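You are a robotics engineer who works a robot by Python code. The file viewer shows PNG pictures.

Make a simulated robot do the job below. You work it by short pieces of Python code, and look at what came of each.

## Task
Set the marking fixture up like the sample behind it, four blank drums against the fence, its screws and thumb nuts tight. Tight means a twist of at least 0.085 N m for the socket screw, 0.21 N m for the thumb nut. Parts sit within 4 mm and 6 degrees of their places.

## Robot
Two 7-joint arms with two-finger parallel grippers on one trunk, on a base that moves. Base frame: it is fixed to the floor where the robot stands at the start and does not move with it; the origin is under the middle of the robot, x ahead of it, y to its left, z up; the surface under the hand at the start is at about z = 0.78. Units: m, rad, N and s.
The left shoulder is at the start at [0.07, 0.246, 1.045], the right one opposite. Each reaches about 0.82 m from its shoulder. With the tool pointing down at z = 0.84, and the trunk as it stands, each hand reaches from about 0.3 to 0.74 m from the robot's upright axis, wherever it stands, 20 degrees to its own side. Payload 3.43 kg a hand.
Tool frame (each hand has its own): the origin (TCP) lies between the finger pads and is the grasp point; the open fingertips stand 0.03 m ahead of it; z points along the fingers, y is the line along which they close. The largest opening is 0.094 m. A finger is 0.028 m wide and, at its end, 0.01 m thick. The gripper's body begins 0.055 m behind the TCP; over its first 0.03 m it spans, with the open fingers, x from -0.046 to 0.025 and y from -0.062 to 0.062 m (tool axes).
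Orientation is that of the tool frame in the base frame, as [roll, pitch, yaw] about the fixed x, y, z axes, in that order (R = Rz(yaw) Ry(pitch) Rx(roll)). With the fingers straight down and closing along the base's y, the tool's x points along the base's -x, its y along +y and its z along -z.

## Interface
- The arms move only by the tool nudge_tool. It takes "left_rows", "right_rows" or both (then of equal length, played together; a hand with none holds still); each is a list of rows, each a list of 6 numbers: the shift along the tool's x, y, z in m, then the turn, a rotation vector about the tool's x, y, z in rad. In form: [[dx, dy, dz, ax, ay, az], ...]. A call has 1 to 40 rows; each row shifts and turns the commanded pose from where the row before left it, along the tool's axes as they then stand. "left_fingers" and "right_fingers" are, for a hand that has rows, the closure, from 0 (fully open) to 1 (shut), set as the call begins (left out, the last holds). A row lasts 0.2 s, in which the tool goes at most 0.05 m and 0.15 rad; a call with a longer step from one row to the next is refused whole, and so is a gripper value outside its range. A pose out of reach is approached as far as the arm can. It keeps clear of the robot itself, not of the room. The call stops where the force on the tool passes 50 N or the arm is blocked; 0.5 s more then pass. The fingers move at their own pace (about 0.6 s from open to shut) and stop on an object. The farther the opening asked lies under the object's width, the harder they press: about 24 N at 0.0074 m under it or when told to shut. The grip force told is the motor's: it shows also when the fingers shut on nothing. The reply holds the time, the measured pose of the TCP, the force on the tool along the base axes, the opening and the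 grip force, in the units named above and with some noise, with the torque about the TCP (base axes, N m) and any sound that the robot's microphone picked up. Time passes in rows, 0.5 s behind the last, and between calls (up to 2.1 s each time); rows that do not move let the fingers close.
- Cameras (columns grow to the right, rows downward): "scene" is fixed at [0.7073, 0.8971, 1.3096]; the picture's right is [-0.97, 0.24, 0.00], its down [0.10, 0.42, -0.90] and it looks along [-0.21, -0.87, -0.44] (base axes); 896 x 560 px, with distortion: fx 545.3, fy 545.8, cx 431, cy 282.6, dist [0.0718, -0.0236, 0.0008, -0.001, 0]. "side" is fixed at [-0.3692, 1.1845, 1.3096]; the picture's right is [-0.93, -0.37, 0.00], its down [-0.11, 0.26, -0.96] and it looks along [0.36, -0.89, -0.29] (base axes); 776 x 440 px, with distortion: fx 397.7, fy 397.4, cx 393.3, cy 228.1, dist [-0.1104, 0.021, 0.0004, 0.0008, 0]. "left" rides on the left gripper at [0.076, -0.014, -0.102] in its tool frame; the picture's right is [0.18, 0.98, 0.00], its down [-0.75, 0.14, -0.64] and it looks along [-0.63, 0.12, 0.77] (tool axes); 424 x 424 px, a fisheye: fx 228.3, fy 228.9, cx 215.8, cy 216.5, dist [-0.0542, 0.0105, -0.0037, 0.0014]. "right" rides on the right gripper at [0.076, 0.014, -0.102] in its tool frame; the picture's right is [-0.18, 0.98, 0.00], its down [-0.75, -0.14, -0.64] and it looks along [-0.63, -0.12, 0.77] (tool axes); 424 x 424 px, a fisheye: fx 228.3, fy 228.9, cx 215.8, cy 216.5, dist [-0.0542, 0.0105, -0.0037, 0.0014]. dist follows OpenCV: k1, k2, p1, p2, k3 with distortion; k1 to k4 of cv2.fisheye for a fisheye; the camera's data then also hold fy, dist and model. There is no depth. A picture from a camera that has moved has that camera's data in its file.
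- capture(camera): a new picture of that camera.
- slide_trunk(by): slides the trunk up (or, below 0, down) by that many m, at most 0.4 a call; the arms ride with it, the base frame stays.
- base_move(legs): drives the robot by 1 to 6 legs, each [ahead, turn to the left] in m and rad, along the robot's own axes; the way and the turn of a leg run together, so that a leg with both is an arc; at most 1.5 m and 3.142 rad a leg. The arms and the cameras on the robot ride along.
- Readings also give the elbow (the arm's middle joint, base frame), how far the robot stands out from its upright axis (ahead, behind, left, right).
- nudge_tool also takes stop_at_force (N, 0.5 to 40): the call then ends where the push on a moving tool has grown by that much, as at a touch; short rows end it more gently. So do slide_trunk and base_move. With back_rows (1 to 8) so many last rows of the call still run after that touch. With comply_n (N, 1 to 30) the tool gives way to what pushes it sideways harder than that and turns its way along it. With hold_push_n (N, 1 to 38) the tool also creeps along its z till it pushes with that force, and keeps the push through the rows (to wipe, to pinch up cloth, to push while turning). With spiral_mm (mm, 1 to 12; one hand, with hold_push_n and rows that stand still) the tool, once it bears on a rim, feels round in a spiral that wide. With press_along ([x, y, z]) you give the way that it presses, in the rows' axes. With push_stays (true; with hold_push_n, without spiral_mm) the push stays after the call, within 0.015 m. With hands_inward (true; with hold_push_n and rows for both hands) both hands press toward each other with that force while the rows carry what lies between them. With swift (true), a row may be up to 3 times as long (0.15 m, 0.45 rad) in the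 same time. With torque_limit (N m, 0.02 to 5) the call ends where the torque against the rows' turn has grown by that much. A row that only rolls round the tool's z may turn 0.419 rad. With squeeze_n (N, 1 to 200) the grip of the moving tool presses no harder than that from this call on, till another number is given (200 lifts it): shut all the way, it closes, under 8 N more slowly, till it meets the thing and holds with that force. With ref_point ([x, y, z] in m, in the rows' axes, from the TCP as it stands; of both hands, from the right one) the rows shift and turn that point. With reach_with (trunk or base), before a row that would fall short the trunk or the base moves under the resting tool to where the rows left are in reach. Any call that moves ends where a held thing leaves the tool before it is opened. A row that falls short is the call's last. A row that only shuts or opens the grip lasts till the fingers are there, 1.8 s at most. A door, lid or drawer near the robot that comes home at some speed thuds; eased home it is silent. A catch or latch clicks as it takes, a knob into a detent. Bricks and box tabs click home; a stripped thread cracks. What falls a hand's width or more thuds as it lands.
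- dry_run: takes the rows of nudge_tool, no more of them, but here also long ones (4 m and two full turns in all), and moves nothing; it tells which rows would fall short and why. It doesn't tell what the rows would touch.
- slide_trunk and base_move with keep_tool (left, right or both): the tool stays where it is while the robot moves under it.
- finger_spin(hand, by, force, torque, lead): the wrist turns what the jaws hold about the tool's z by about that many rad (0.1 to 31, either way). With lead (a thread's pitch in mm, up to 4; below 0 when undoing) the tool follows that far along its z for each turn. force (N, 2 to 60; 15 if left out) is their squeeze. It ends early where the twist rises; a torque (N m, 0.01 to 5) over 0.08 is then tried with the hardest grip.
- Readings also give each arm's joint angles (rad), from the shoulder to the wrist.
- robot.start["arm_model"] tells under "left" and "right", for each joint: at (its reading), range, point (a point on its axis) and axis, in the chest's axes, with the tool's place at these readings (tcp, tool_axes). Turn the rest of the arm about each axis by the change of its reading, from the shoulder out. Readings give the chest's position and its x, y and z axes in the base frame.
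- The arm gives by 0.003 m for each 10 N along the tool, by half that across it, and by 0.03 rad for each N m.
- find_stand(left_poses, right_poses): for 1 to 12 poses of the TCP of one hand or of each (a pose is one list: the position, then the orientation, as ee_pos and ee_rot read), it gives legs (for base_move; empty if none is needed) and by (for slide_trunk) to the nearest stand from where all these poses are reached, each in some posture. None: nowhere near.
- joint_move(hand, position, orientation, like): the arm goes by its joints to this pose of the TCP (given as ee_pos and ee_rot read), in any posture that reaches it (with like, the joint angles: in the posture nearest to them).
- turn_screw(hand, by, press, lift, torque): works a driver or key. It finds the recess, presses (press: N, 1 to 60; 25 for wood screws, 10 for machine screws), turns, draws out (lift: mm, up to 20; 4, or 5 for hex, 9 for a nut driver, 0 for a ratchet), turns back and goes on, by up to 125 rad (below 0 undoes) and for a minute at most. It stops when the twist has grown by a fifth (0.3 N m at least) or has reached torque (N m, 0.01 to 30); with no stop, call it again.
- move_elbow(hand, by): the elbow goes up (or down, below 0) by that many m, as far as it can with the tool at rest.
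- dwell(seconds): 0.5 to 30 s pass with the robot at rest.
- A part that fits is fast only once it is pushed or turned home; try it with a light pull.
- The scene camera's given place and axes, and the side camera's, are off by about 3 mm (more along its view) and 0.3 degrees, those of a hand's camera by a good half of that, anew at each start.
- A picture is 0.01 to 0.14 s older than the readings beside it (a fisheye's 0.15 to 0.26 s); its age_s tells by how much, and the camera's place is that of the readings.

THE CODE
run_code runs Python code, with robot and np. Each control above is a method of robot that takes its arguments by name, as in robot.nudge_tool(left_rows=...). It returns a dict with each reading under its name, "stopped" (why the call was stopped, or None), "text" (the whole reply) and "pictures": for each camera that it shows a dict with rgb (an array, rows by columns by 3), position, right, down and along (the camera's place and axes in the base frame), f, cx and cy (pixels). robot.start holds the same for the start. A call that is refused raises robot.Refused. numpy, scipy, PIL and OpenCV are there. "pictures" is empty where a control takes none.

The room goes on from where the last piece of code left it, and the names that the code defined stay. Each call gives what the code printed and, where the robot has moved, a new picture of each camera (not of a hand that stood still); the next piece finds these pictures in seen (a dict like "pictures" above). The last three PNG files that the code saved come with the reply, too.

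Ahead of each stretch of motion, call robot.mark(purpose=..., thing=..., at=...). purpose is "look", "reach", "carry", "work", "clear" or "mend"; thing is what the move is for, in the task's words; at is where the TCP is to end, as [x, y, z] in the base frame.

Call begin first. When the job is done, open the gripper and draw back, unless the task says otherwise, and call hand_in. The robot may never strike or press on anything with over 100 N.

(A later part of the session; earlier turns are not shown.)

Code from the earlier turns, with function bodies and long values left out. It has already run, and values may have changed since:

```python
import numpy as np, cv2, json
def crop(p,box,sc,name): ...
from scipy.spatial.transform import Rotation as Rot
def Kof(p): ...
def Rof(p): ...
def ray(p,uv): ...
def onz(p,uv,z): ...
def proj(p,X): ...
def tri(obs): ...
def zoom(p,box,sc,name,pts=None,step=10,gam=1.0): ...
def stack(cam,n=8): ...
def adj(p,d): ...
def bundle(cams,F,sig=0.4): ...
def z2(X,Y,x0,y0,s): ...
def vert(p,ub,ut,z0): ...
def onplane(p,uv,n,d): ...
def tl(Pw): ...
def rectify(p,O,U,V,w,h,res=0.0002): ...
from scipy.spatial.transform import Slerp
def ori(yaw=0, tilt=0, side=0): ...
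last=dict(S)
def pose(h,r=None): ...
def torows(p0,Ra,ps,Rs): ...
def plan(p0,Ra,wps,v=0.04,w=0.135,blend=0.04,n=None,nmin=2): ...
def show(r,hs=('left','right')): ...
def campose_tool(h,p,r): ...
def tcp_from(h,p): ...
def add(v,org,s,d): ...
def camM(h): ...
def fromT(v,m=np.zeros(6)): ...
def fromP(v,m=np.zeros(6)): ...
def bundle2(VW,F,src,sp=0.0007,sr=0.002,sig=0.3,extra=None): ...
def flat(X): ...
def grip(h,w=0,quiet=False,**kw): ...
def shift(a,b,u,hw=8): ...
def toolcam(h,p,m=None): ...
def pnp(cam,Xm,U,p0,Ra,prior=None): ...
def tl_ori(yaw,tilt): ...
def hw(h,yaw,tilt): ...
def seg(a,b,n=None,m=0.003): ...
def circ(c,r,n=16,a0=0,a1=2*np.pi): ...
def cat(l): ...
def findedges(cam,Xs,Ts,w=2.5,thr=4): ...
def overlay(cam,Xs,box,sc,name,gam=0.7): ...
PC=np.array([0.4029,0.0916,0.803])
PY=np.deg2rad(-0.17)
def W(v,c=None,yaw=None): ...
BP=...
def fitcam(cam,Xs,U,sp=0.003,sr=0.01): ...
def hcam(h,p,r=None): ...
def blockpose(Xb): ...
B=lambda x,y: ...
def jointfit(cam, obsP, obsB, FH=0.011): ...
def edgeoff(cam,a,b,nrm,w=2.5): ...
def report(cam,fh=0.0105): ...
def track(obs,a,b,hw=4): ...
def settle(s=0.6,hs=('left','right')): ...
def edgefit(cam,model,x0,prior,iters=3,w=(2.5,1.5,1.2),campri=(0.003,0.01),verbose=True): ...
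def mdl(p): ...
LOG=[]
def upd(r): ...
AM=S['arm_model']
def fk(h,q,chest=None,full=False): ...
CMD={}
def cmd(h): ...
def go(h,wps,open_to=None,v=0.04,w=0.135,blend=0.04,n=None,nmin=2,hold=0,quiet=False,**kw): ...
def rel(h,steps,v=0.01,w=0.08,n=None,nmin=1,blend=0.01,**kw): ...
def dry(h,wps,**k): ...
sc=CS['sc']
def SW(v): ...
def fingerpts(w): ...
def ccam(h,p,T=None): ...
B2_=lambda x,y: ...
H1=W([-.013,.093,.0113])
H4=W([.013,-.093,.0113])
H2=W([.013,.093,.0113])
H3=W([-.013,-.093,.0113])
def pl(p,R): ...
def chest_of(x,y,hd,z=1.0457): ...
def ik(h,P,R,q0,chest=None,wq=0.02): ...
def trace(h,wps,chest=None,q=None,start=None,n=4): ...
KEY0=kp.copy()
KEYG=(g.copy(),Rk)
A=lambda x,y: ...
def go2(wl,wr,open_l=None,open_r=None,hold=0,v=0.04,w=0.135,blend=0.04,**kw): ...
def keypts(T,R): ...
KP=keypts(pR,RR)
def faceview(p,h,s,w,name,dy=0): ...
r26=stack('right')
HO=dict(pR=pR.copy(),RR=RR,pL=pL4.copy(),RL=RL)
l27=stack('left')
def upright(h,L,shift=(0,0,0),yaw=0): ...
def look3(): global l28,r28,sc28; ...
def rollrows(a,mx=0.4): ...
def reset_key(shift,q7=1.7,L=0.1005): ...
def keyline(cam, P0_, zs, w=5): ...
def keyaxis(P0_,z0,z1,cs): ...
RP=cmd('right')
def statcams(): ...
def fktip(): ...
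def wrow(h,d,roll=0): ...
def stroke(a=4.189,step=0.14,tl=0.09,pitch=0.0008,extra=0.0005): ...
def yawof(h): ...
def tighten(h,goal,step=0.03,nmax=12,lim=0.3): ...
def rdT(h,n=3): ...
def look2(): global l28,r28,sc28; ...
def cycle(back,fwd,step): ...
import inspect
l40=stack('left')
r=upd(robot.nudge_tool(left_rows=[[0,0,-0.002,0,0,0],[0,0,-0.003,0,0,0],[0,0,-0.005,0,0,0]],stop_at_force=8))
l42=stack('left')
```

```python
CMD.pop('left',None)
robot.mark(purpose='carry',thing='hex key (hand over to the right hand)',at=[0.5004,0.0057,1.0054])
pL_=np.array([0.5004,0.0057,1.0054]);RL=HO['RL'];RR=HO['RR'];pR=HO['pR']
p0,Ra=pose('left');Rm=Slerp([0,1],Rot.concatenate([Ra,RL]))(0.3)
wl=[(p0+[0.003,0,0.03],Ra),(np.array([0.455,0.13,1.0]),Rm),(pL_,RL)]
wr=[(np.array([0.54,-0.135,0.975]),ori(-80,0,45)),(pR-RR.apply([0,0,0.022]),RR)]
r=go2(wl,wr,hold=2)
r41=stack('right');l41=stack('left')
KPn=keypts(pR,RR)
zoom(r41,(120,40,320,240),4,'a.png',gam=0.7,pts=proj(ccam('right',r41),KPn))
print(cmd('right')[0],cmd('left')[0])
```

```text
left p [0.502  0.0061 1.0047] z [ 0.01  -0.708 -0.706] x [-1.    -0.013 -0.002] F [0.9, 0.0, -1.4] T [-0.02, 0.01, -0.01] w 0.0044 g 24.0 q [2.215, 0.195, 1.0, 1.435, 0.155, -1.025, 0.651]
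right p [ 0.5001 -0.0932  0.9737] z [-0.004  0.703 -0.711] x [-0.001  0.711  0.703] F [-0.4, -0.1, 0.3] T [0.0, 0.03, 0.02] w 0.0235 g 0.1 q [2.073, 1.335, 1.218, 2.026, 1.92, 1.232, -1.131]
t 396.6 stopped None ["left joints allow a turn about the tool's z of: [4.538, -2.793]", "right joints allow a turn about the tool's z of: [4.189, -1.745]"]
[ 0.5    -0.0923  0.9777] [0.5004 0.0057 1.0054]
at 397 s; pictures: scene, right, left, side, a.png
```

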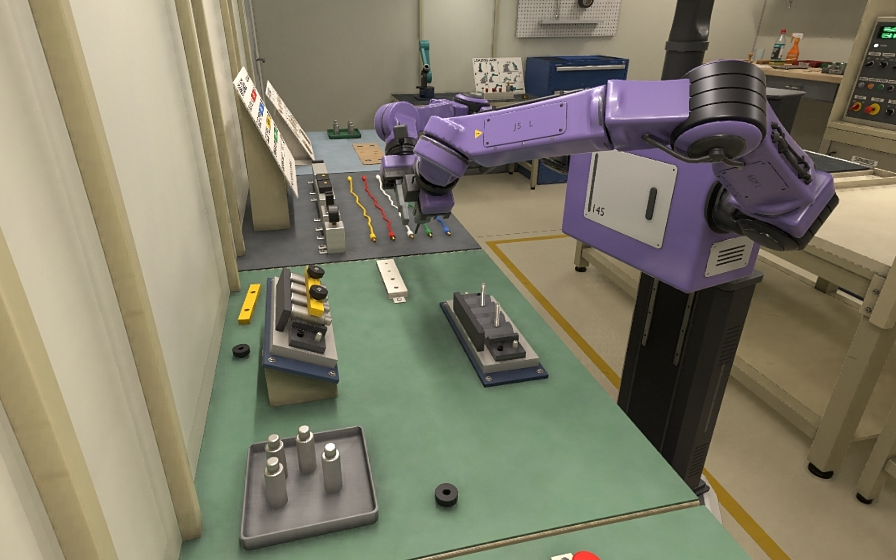

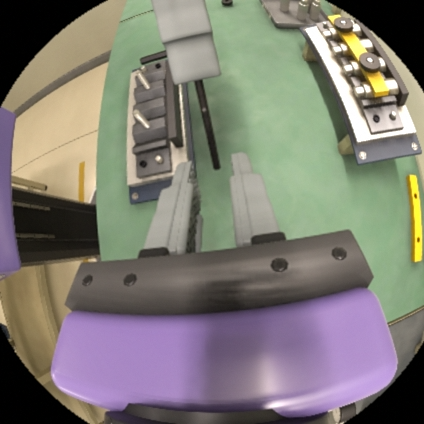

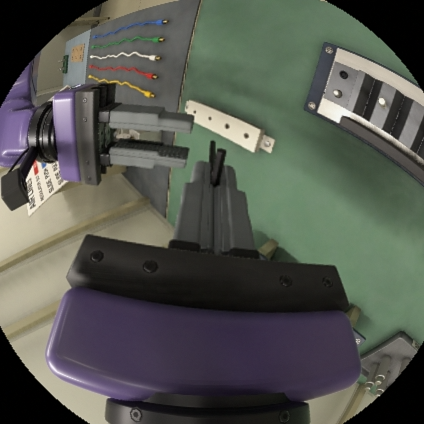

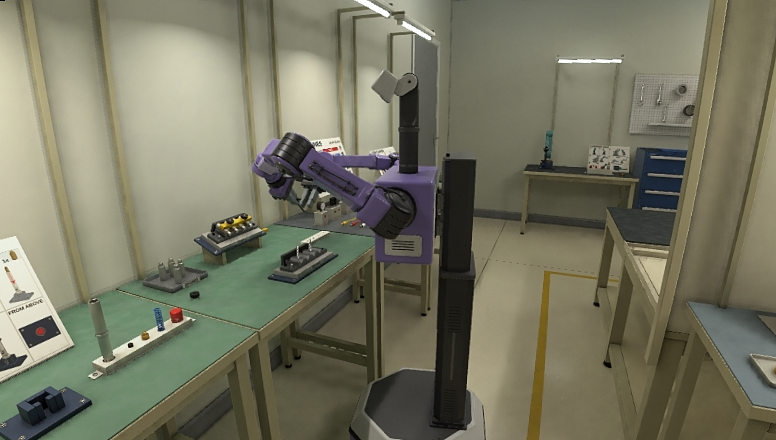

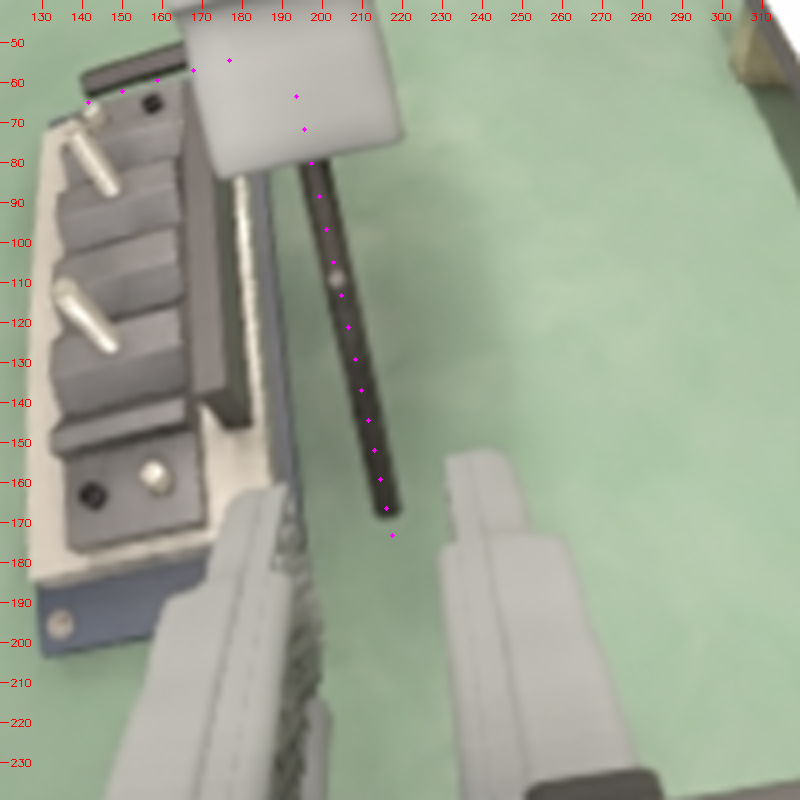

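```python
rr=robot.capture(camera='right');print(rr['text'][:900])
r41=stack('right')
PL,RL_=pose('left',rr if 'left_ee_pos' in rr else None);PR,RR_=pose('right',rr if 'right_ee_pos' in rr else None)
for z in (0.03,0.06,0.1005): print(z,RR_.inv().apply(PL+RL_.apply([0,0,z])-PR))
tcR=toolcam('right',r41)
zoom(r41,(120,40,320,240),4,'a.png',gam=0.7,pts=proj(tcR,np.array([RR_.inv().apply(PL+RL_.apply([0,0,z])-PR) for z in np.arange(0.0305,0.101,0.01)])))
```

```text
taken
0.03 [0.0624 0.0025 0.0479]
0.06 [0.0324 0.0028 0.048 ]
0.1005 [-0.0081  0.0031  0.0482]
at 397 s; pictures: a.png
```

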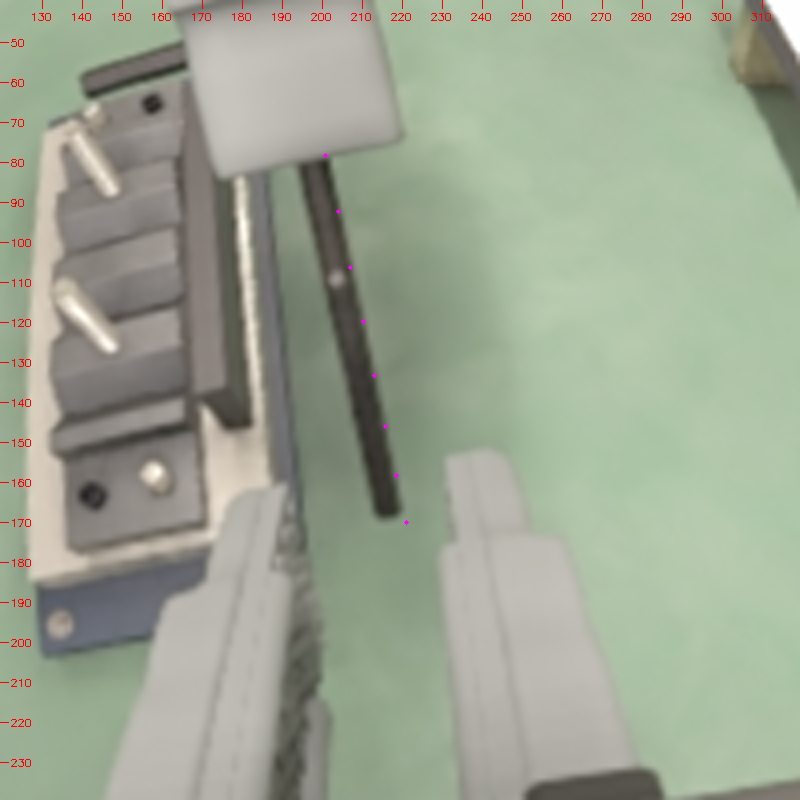

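```python
robot.mark(purpose='reach',thing='hex key (take it from the left hand)',at=[0.5,-0.0765,0.9613])
CMD.pop('right',None)
rows=[[0.0008,0,0.005,0,0,0],[0.0012,0,0.009,0,0,0],[0.001,0,0.006,0,0,0],[0,0,0.002,0,0,0],[0.]*6]
r=upd(robot.nudge_tool(right_rows=rows));show(r)
PL,RL_=pose('left');PR,RR_=pose('right')
for z in (0.03,0.1005): print(z,RR_.inv().apply(PL+RL_.apply([0,0,z])-PR))
r42=stack('right');l42=stack('left')
zoom(r42,(120,40,320,240),4,'a.png',gam=0.7,pts=proj(toolcam('right',r42),keypts(np.zeros(3),Rot.identity())))
zoom(l42,(150,90,260,200),7,'b.png',gam=0.7)
zoom(l27 if False else r26,(120,40,320,240),4,'c.png',gam=0.7)
```

```text
left p [0.5019 0.006  1.0044] z [ 0.01  -0.706 -0.708] x [-1.    -0.013 -0.001] F [-0.1, 0.0, 0.1] T [0.01, 0.0, 0.02] w 0.0044 g 23.8 q [2.215, 0.195, 1.0, 1.435, 0.155, -1.025, 0.653]
right p [ 0.5012 -0.0771  0.9626] z [-0.006  0.703 -0.711] x [-0.     0.711  0.703] F [0.0, -0.6, 0.2] T [-0.02, 0.0, 0.06] w 0.0235 g 0.0 q [2.046, 1.292, 1.208, 2.032, 1.927, 1.159, -1.091]
t 397.8 stopped None ["right joints allow a turn about the tool's z of: [4.538, -1.92]"]
0.03 [0.0585 0.0012 0.0289]
0.1005 [-0.012   0.0018  0.0294]
at 398 s; pictures: scene, right, side, a.png, b.png, c.png
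```

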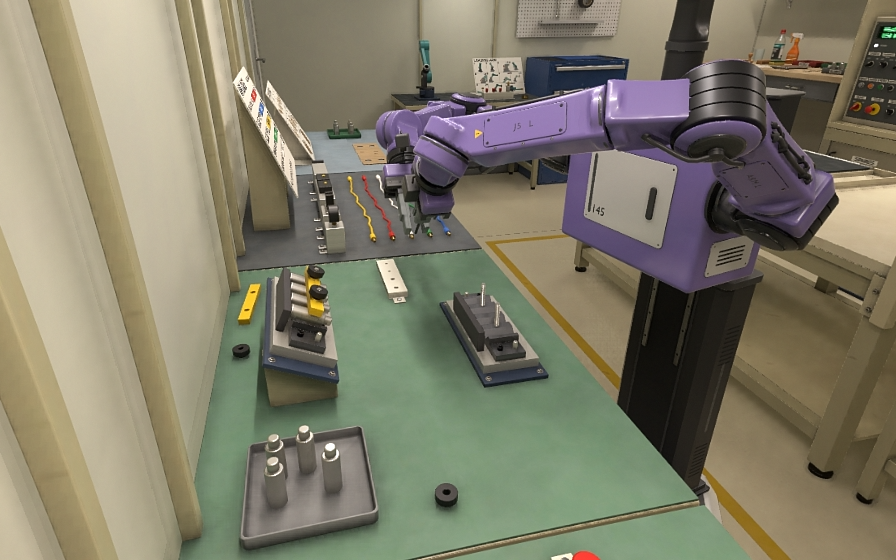

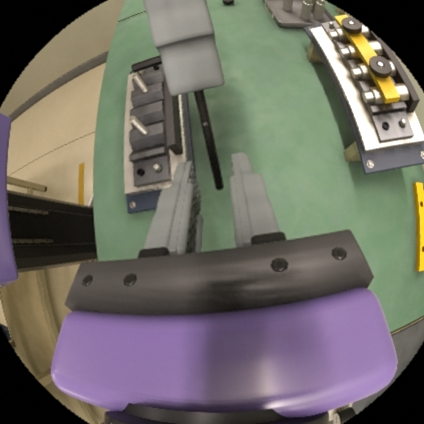

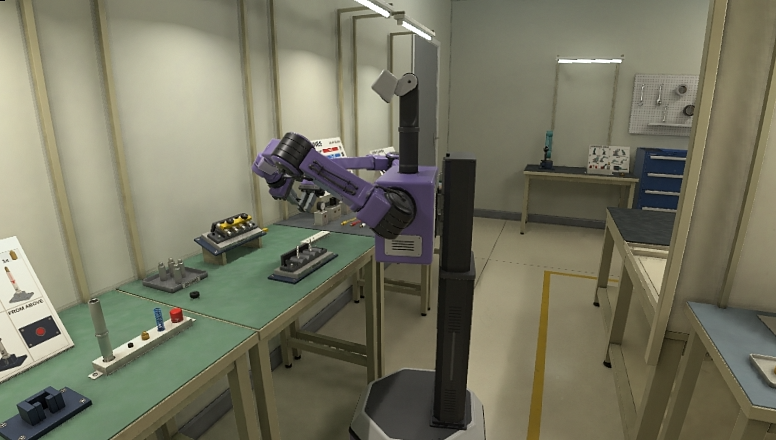

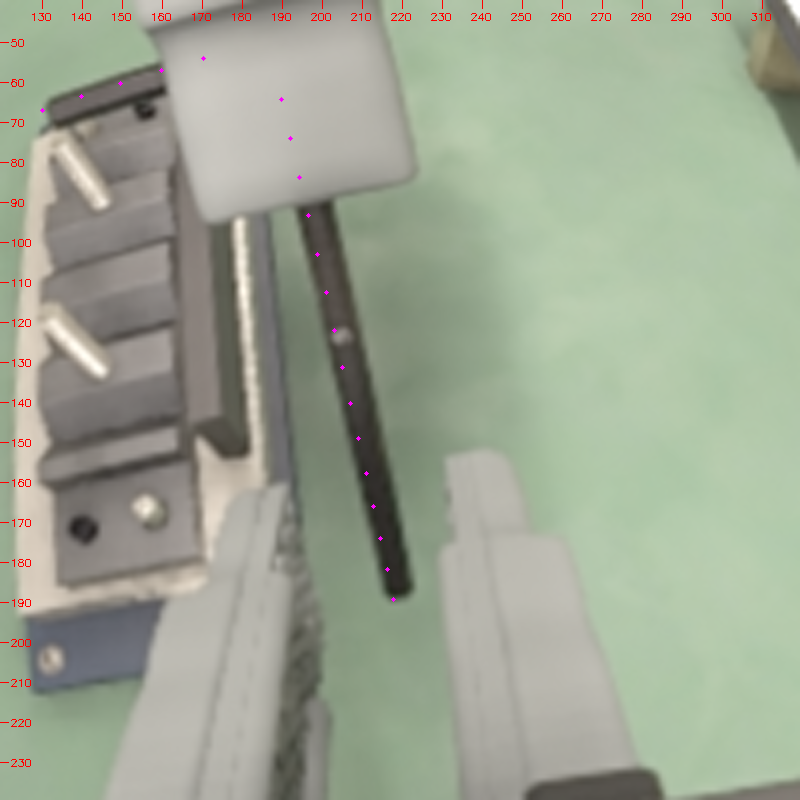

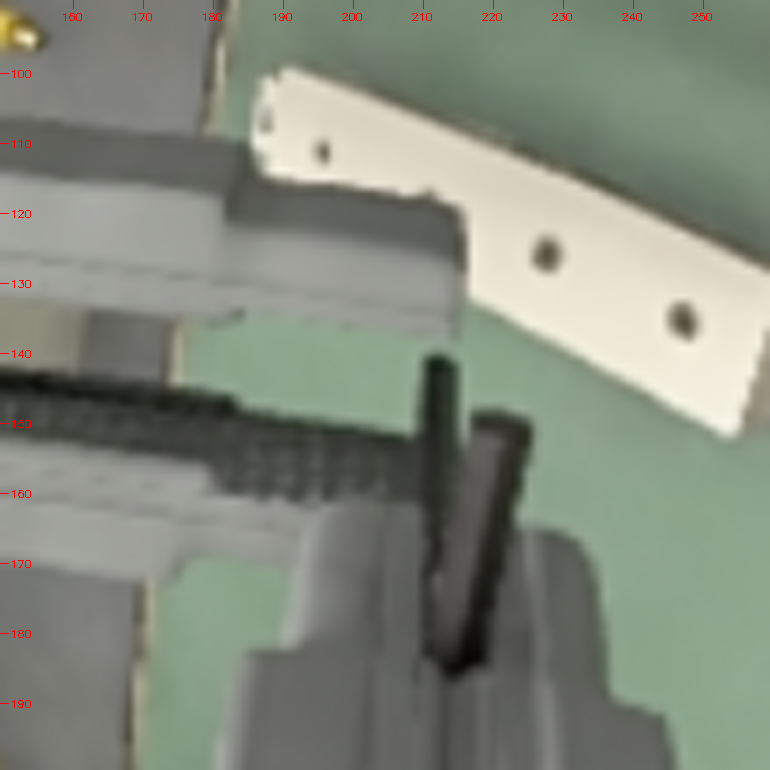

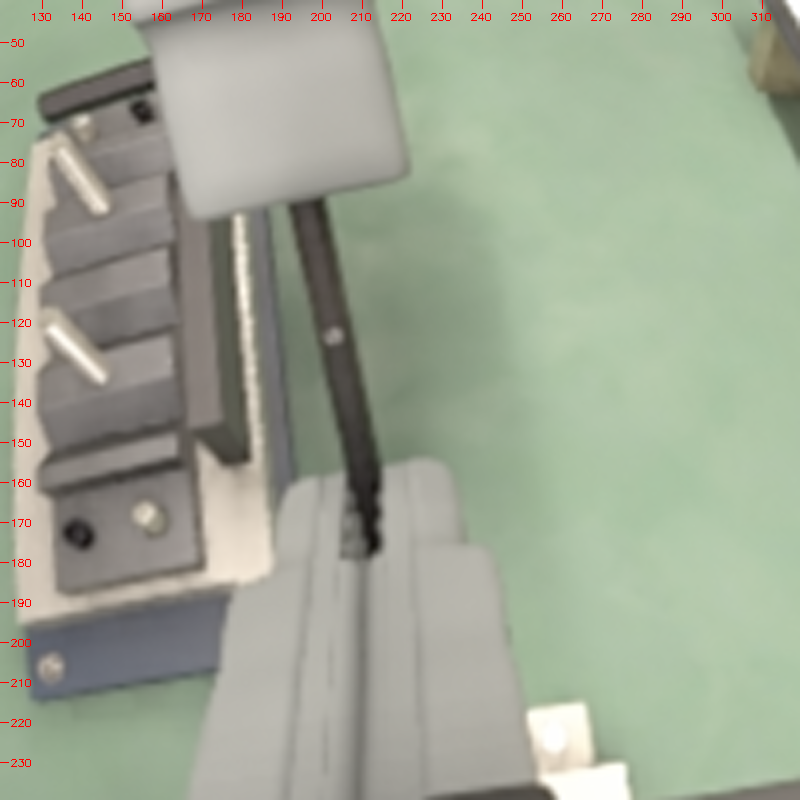

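```python
r=upd(robot.nudge_tool(right_rows=[[0,0.0006,0.002,0,0,0],[0.]*6]))
r=grip('right',0)
r43=stack('right');l43=stack('left')
zoom(l43,(150,90,260,200),7,'b.png',gam=0.7);zoom(r43,(120,40,320,240),4,'a.png',gam=0.7)
show(last)
```

```text
right p [ 0.5011 -0.0746  0.9616] z [-0.006  0.703 -0.712] x [-0.     0.712  0.703] F [1.5, 0.1, 0.3] T [-0.07, 0.02, -0.01] w 0.0046 g 24.1 q [2.044, 1.286, 1.206, 2.032, 1.927, 1.154, -1.086]
t 399.1 stopped None ["right joints allow a turn about the tool's z of: [4.538, -1.92]"]
left p [0.5018 0.006  1.0048] z [ 0.01  -0.706 -0.708] x [-1.    -0.013 -0.001] F [-0.6, -0.2, 1.3] T [0.0, 0.01, 0.0] w 0.0044 g 24.7 q [2.215, 0.195, 1.0, 1.435, 0.155, -1.026, 0.653]
right p [ 0.5011 -0.0746  0.9616] z [-0.006  0.703 -0.712] x [-0.     0.712  0.703] F [1.5, 0.1, 0.3] T [-0.07, 0.02, -0.01] w 0.0046 g 24.1 q [2.044, 1.286, 1.206, 2.032, 1.927, 1.154, -1.086]
t 399.1 stopped None ["right joints allow a turn about the tool's z of: [4.538, -1.92]"]
at 399 s; pictures: scene, right, side, b.png, a.png
```

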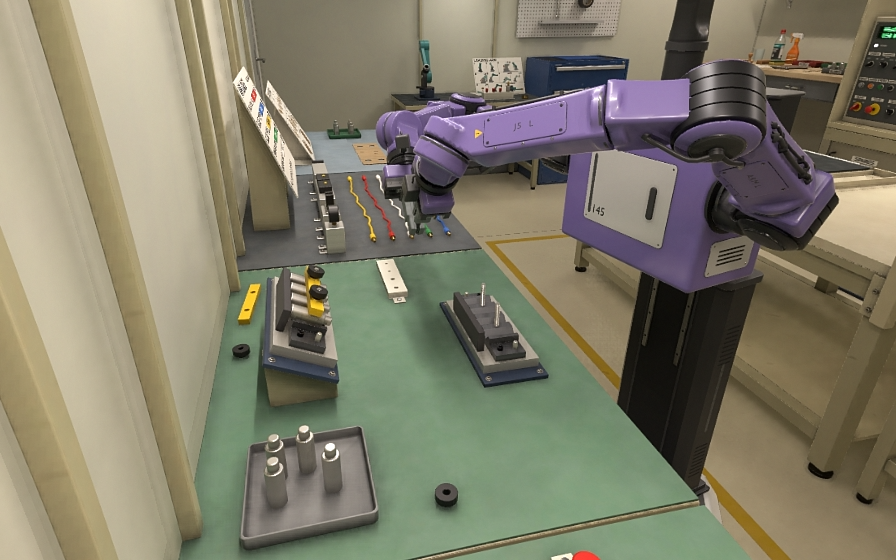

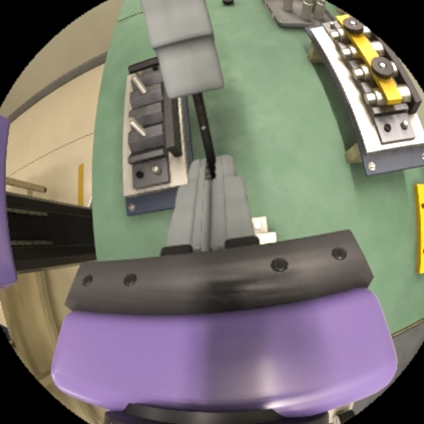

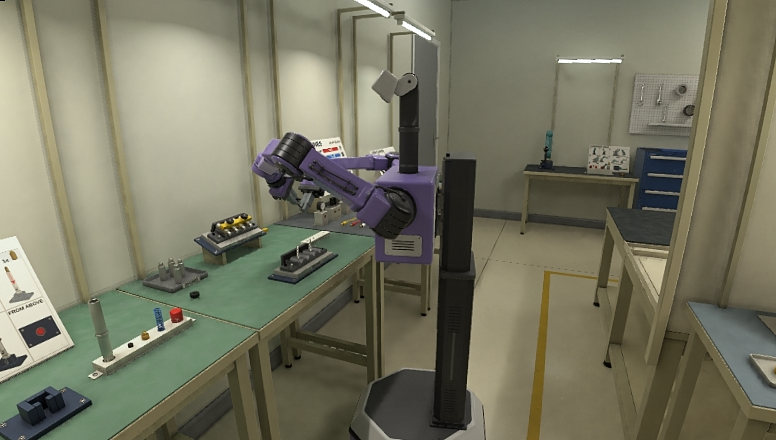

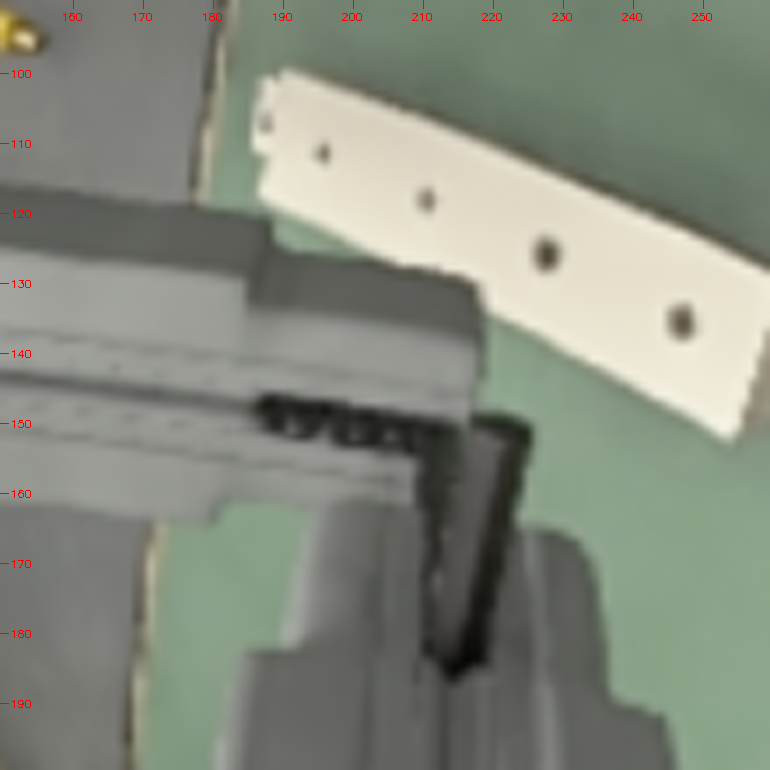

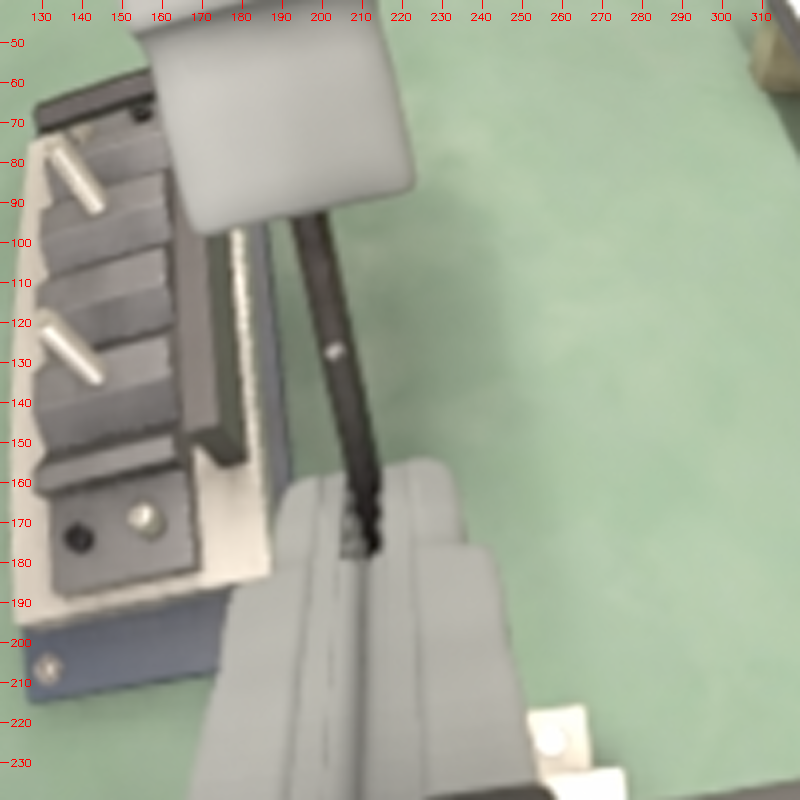

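```python
ch=(np.array(last['chest position']),Rot.from_matrix(np.array(last['chest axes']).T))
DR={'A':np.array([0.732,0.339]),'B':np.array([0.768,0.346]),'C':np.array([0.704,0.379]),'D':np.array([0.769,0.384])}
Rp=ori(180,65);Rq=ori(0,25)
zt_=Rp.apply([0,0,1]);gC=np.array([DR['C'][0]-0.0224,DR['C'][1],0.836])
preC=gC-zt_*0.075+[0,0,0.005]
PL,RL_=pose('left')
wl=[(PL-RL_.apply([0,0,0.04]),RL_),(np.array([0.52,0.17,1.04]),ori(-45,20,-20)),(np.array([0.55,0.30,0.99]),ori(-110,45,0)),(preC,Rp)]
q=trace('left',wl+[(gC,Rp)],ch)
PR,RR_=pose('right')
wr=[(PR-RR_.apply([0.02,0,0]),RR_),(np.array([0.63,-0.24,0.92]),ori(-145,0,12)),(np.array([0.7085,-0.284,0.83]),KEYG[1])]
q=trace('right',wr,ch)
dry('left',wl);CMD.pop('right',None);dry('right',wr)
print(preC,cmd('left')[0],PL)
sc44=stack('scene');scc=dict(sc);scc['rgb']=sc44['rgb']
zoom(scc,(235,415,385,550),6,'a.png',pts=proj(scc,np.array([[*v,0.845] for v in DR.values()])))
```

```text
left [0.5014 0.0342 1.0331] err mm 0.0 worst 0.0 ang 0.000 [ 2.26  0.26  1.    1.44  0.18 -1.12  0.68] elbow [0.23 0.36 1.21]
left [0.52 0.17 1.04] err mm 0.0 worst 0.0 ang 0.000 [ 2.46  0.46  0.9   1.63 -0.42 -1.08  0.13] elbow [0.17 0.4  1.24]
left [0.55 0.3  0.99] err mm 0.0 worst 0.0 ang 0.000 [ 2.46  0.7   0.74  1.9  -1.46 -0.79 -0.71] elbow [0.13 0.46 1.21]
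left [0.6136 0.379  0.8727] err mm 0.0 worst 0.0 ang 0.000 [ 1.99  0.8   0.75  1.71 -2.84 -0.51 -1.13] elbow [0.17 0.49 1.11]
left [0.6816 0.379  0.836 ] err mm 0.0 worst 0.0 ang 0.000 [ 1.74  0.62  0.91  1.33 -2.86 -0.38 -1.2 ] elbow [0.22 0.46 1.07]
right [ 0.5011 -0.0888  0.9475] err mm 0.0 worst 0.0 ang 0.000 [ 2.03  1.33  1.19  2.04  1.92  1.16 -1.13] elbow [ 0.28 -0.47  1.08]
right [ 0.63 -0.24  0.92] err mm 0.0 worst 0.0 ang 0.000 [ 2.13  1.04  0.97  1.43  1.52  1.69 -0.62] elbow [ 0.33 -0.42  1.12]
right [ 0.7085 -0.284   0.83  ] err mm 0.0 worst 0.0 ang 0.000 [ 1.82  0.75  0.94  0.91  1.53  1.6  -0.34] elbow [ 0.39 -0.35  1.08]
31 every row is in reach
15 every row is in reach
[0.6136 0.379  0.8727] [0.5004 0.0057 1.0054] [0.5018 0.006  1.0048]
at 399 s; pictures: scene, side, a.png
```

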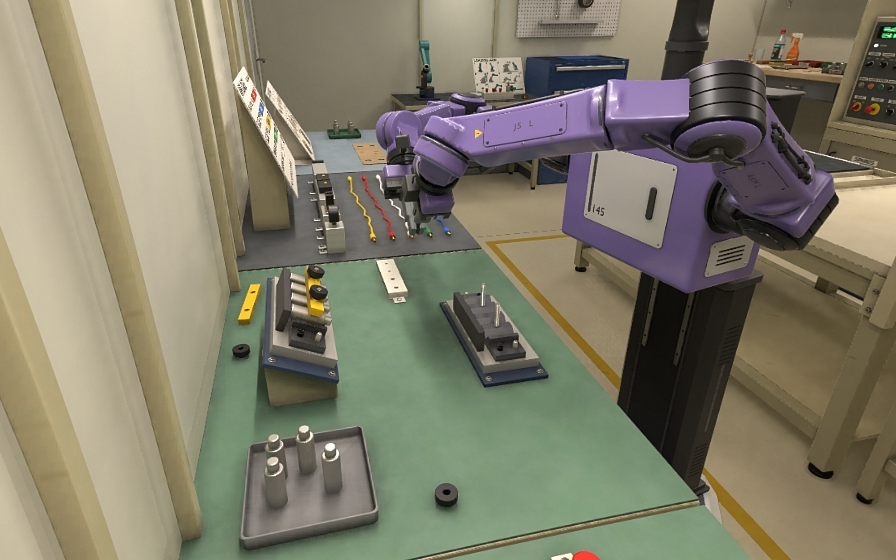

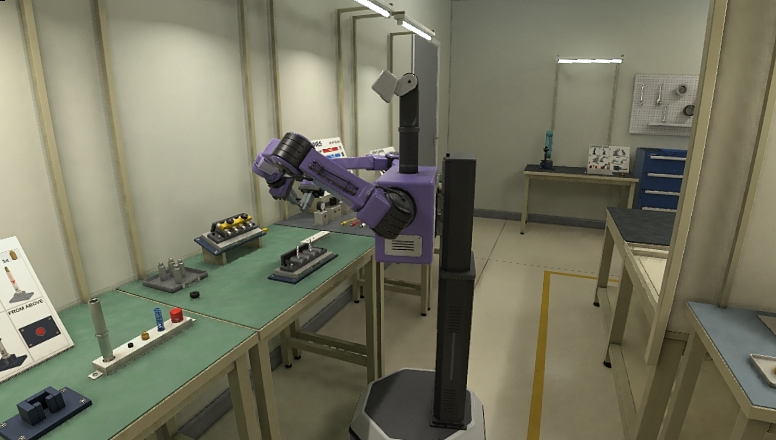

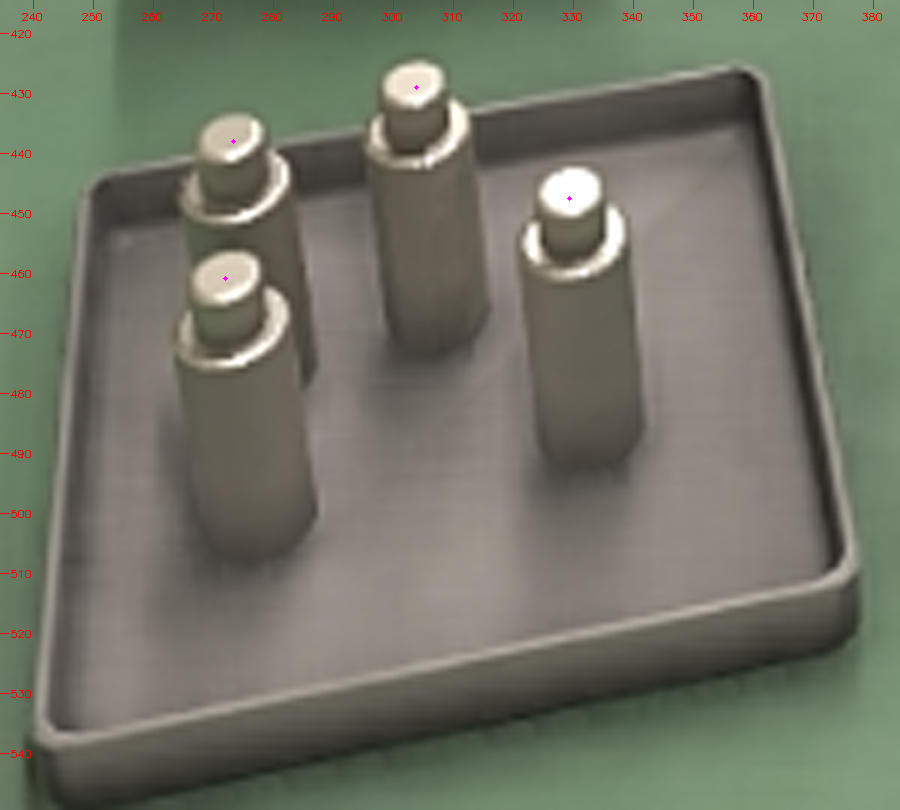

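```python
print(AM['left']['range'])
robot.mark(purpose='clear',thing='hex key (left hand lets go)',at=[0.5014,0.034,1.033])
r=grip('left',0.036)
CMD.pop('left',None);CMD.pop('right',None)
PL,RL_=pose('left');PR,RR_=pose('right')
wl[0]=(PL-RL_.apply([0,0,0.05]),RL_)
robot.mark(purpose='carry',thing='hex key back to its place (right); left hand on to the drums',at=[0.7085,-0.284,0.83])
r=go2(wl,wr,hold=2)
r45=stack('right');l45=stack('left')
zoom(r45,(120,20,320,220),4,'a.png',gam=0.7,pts=proj(toolcam('right',r45),keypts(np.zeros(3),Rot.identity())))
cl=ccam('left',l45)
zoom(l45,(130,60,290,220),5,'b.png',gam=0.8,pts=proj(cl,np.array([[*v,z] for v in DR.values() for z in (0.845,0.835)])))
```

```text
[[-1.15192, 2.96706], [-0.40143, 2.56563], [-2.56563, 2.56563], [0.03491, 2.51327], [-2.86234, 2.86234], [-2.86234, 2.86234], [-3.00197, 3.00197]]
left p [0.5023 0.0059 1.0047] z [ 0.004 -0.706 -0.708] x [-1.    -0.005 -0.001] F [-0.7, -0.4, 0.7] T [-0.03, -0.03, -0.02] w 0.0366 g 0.1 q [2.21, 0.194, 1.004, 1.426, 0.157, -1.037, 0.649]
t 399.8 stopped None ["left joints allow a turn about the tool's z of: [4.538, -2.793]"]
left p [0.6132 0.3797 0.8738] z [ 0.907  0.005 -0.422] x [0.422 0.003 0.907] F [0.7, 1.3, -0.6] T [-0.02, 0.0, 0.0] w 0.0366 g 0.1 q [1.995, 0.81, 0.763, 1.717, -2.81, -0.522, -1.157]
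right p [ 0.707  -0.2848  0.8293] z [ 0.004  0.003 -1.   ] x [0.99  0.14  0.004] F [0.0, 0.1, 0.1] T [0.02, 0.03, -0.02] w 0.0046 g 23.9 q [1.833, 0.757, 0.932, 0.918, 1.536, 1.593, -0.333]
t 406.7 stopped None ["left joints allow a turn about the tool's z of: [1.92, -5.411]", "right joints allow a turn about the tool's z of: [3.316, -2.618]"]
at 407 s; pictures: scene, right, left, side, a.png, b.png
```

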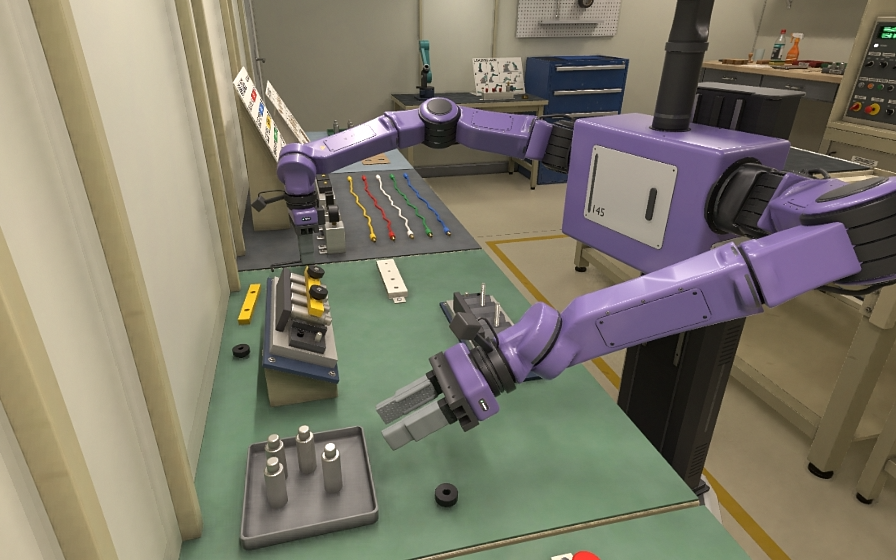

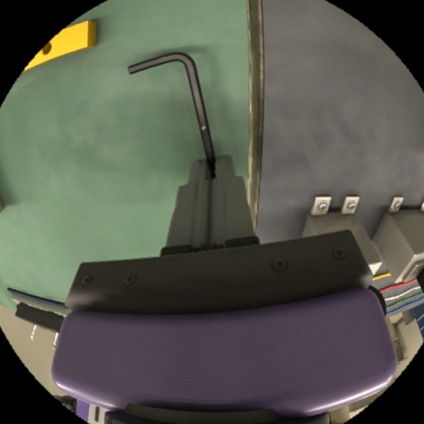

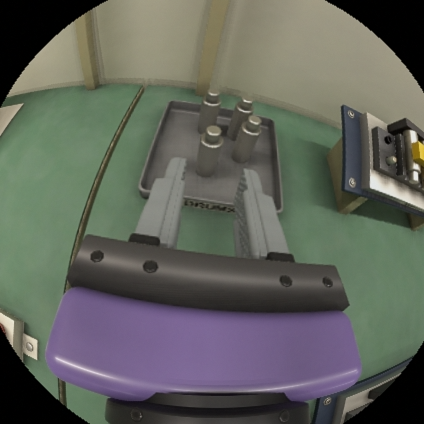

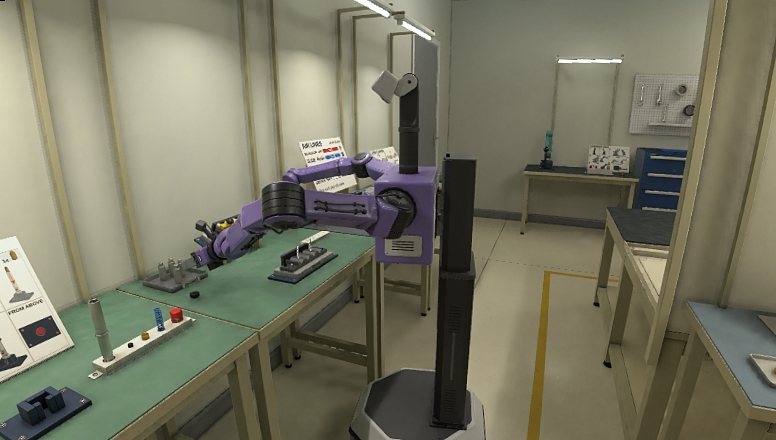

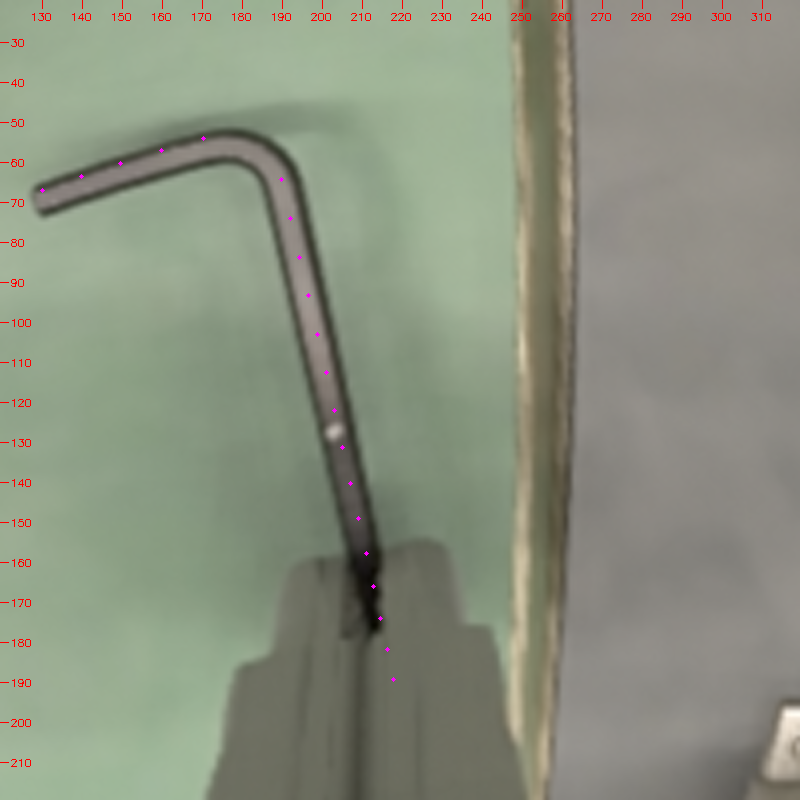

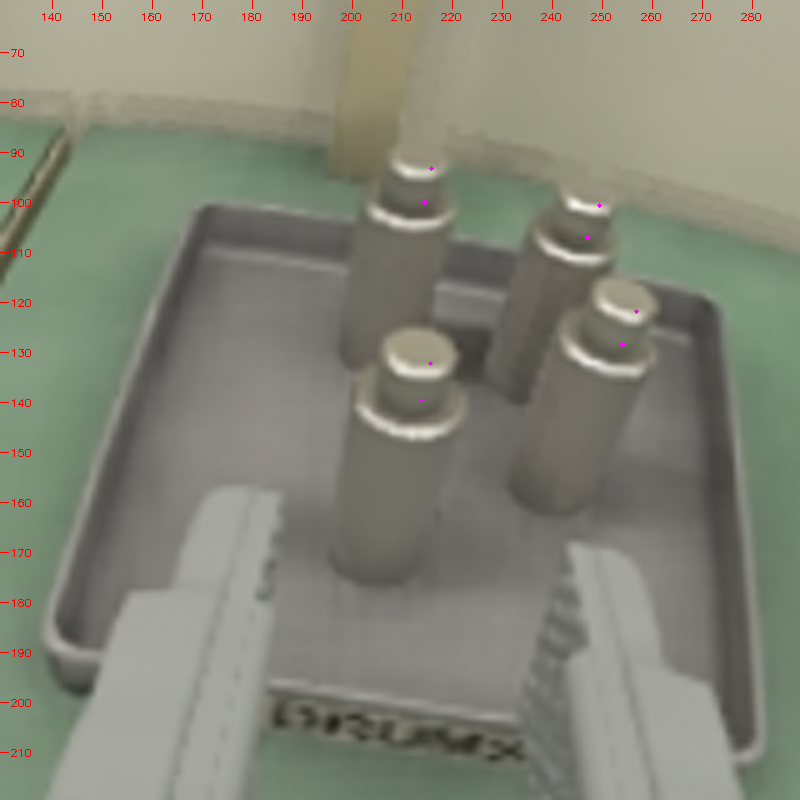

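```python
robot.mark(purpose='carry',thing='hex key (lay it back on the bench)',at=[0.7075,-0.2845,0.810])
p,Rr=cmd('right')
r=go('right',[(p+[0.001,0,-0.021],Rr)],v=0.005,stop_at_force=3)
robot.mark(purpose='clear',thing='hex key',at=[0.70,-0.27,0.88])
r=grip('right',0.02)
p,Rr=cmd('right')
r=go('right',[(p+[0,0,0.03],Rr),(p+[-0.02,0.02,0.09],Rr)],hold=1)
UL={'C':(213.5,130),'A':(254.5,119),'B':(246.7,98.3),'D':(213,91)};US={'C':(329.6,446.4),'A':(303.6,428.3),'B':(273.2,437.3),'D':(272.3,460.2)}
for k in 'CABD': print(k,tri([(cl,UL[k]),(scc,US[k])]),onz(cl,UL[k],0.845))
print('C shoulder',tri([(cl,(212,139.3)),(scc,(330.2,454.3))]),'bottom front edge',onz(cl,(204.5,176.5),0.783))
r46=stack('right');zoom(r46,(120,20,320,220),4,'a.png',gam=0.7,pts=proj(ccam('right',r46),KEY0))
```

```text
right p [ 0.7086 -0.2831  0.8103] z [ 0.003  0.003 -1.   ] x [0.99  0.14  0.003] F [0.3, -0.2, 0.7] T [-0.04, 0.04, 0.0] w 0.0046 g 23.8 q [1.785, 0.744, 0.944, 0.894, 1.55, 1.555, -0.325]
t 408.9 stopped stopped in row 7 (right hand): the force on the tool changed by as much as was asked; the commanded pose now lies on the row's line, as far along as the tool got ["right joints allow a turn about the tool's z of: [3.316, -2.618]", "stopped in row 7 (right hand): the force on the tool changed by as much as was asked; the commanded pose now lies on the row's line, as far along as the tool got"]
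right p [ 0.7086 -0.283   0.8103] z [ 0.003  0.001 -1.   ] x [0.99  0.14  0.003] F [-0.4, 1.2, -0.1] T [-0.04, 0.02, 0.0] w 0.0192 g 0.1 q [1.785, 0.744, 0.944, 0.894, 1.55, 1.557, -0.325]
t 409.2 stopped None ["right joints allow a turn about the tool's z of: [3.316, -2.618]"]
right p [ 0.689  -0.2639  0.9016] z [ 0.004  0.001 -1.   ] x [0.99  0.14  0.004] F [-0.6, 0.4, 0.2] T [-0.01, 0.0, -0.03] w 0.0192 g 0.1 q [2.023, 0.796, 0.902, 1.079, 1.477, 1.724, -0.29]
t 410.7 stopped None ["right joints allow a turn about the tool's z of: [3.316, -2.618]"]
C (array([0.7036, 0.3811, 0.8482]), [array([ 0.2, -0.2]), array([0.2, 0.2])]) [0.7066 0.3811 0.845 ]
A (array([0.732 , 0.3421, 0.8483]), [array([ 0.3, -0.3]), array([0.2, 0.4])]) [0.7357 0.3413 0.845 ]
B (array([0.7675, 0.3494, 0.8483]), [array([ 0.5, -0.4]), array([0.3, 0.6])]) [0.7715 0.349  0.845 ]
D (array([0.768 , 0.3874, 0.8485]), [array([ 0.3, -0.2]), array([0.2, 0.3])]) [0.7728 0.3875 0.845 ]
C shoulder (array([0.7037, 0.3805, 0.8356]), [array([ 0.2, -0.2]), array([0.2, 0.2])]) bottom front edge [0.6966 0.3801 0.783 ]
at 411 s; pictures: scene, right, side, a.png
```

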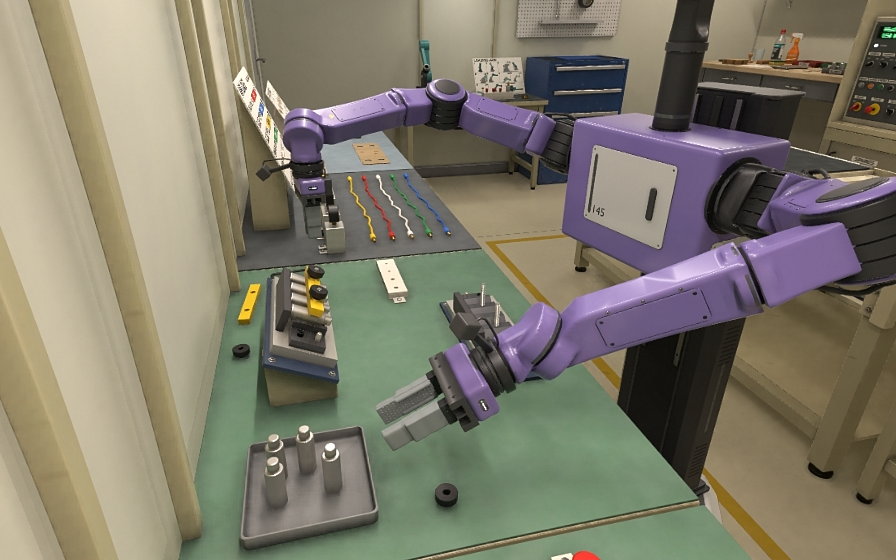

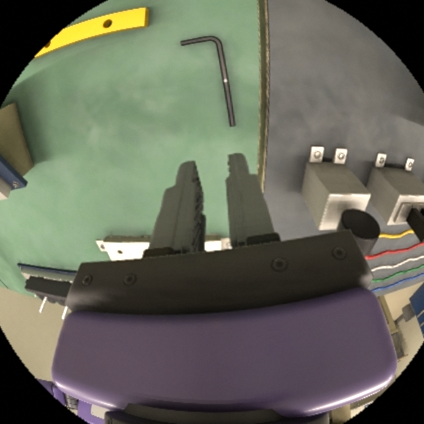

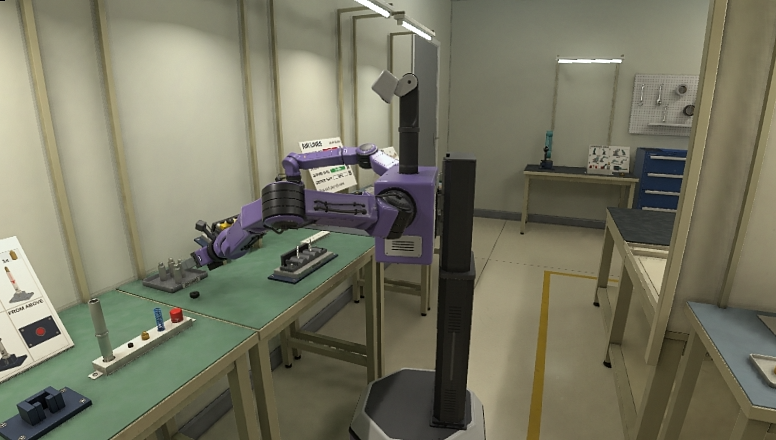

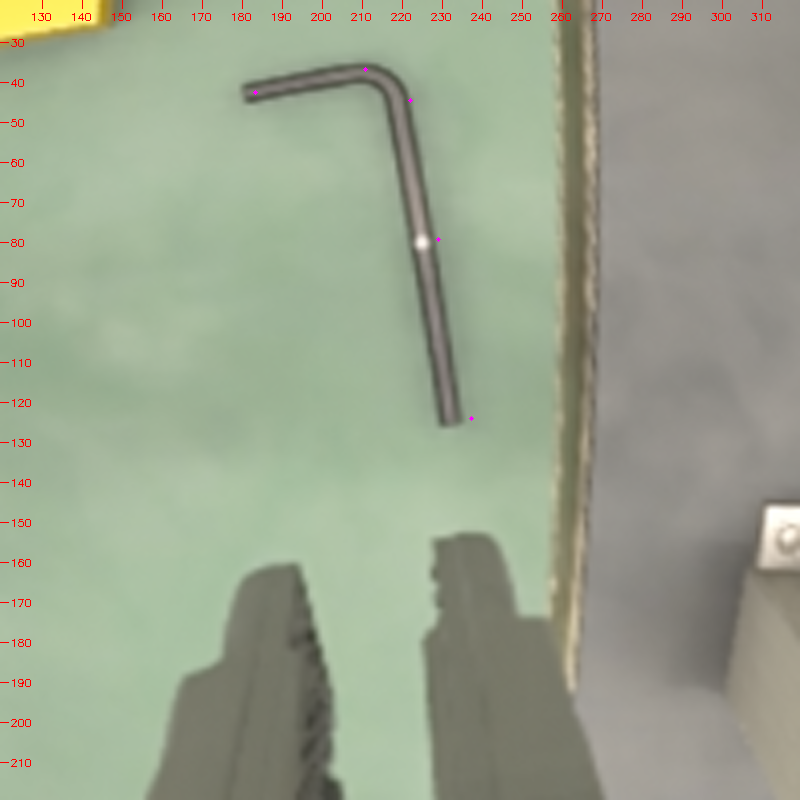

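```python
def drumpts(c,zb,zs,zt,r=0.011,rs=0.0065,n=24):
    a=np.linspace(0,2*np.pi,n,endpoint=False)
    return np.vstack([np.c_[c[0]+rr*np.cos(a),c[1]+rr*np.sin(a),np.full(n,z)] for z,rr in((zb,r),(zs,r),(zt,rs))])
P_=drumpts((0.7036,0.3808),0.785,0.8356,0.8482)
zoom(cl,(185,115,235,185),13,'a.png',pts=proj(cl,P_),step=5)
zoom(scc,(310,435,355,500),14,'b.png',pts=proj(scc,P_),step=5)
print(BP.keys() if isinstance(BP,dict) else BP, PC,PY,H1,H2,H3,H4)
```

```text
dict_keys(['B1', 'B2', 'B3', 'B4', 'H1', 'H2', 'H3', 'H4', 'C3', 'C4', 'C1', 'C2']) [0.4029 0.0916 0.803 ] -0.0029670597283903604 [0.3902 0.1846 0.8143] [0.4162 0.1846 0.8143] [ 0.3896 -0.0014  0.8143] [ 0.4156 -0.0014  0.8143]
at 411 s; pictures: a.png, b.png
```

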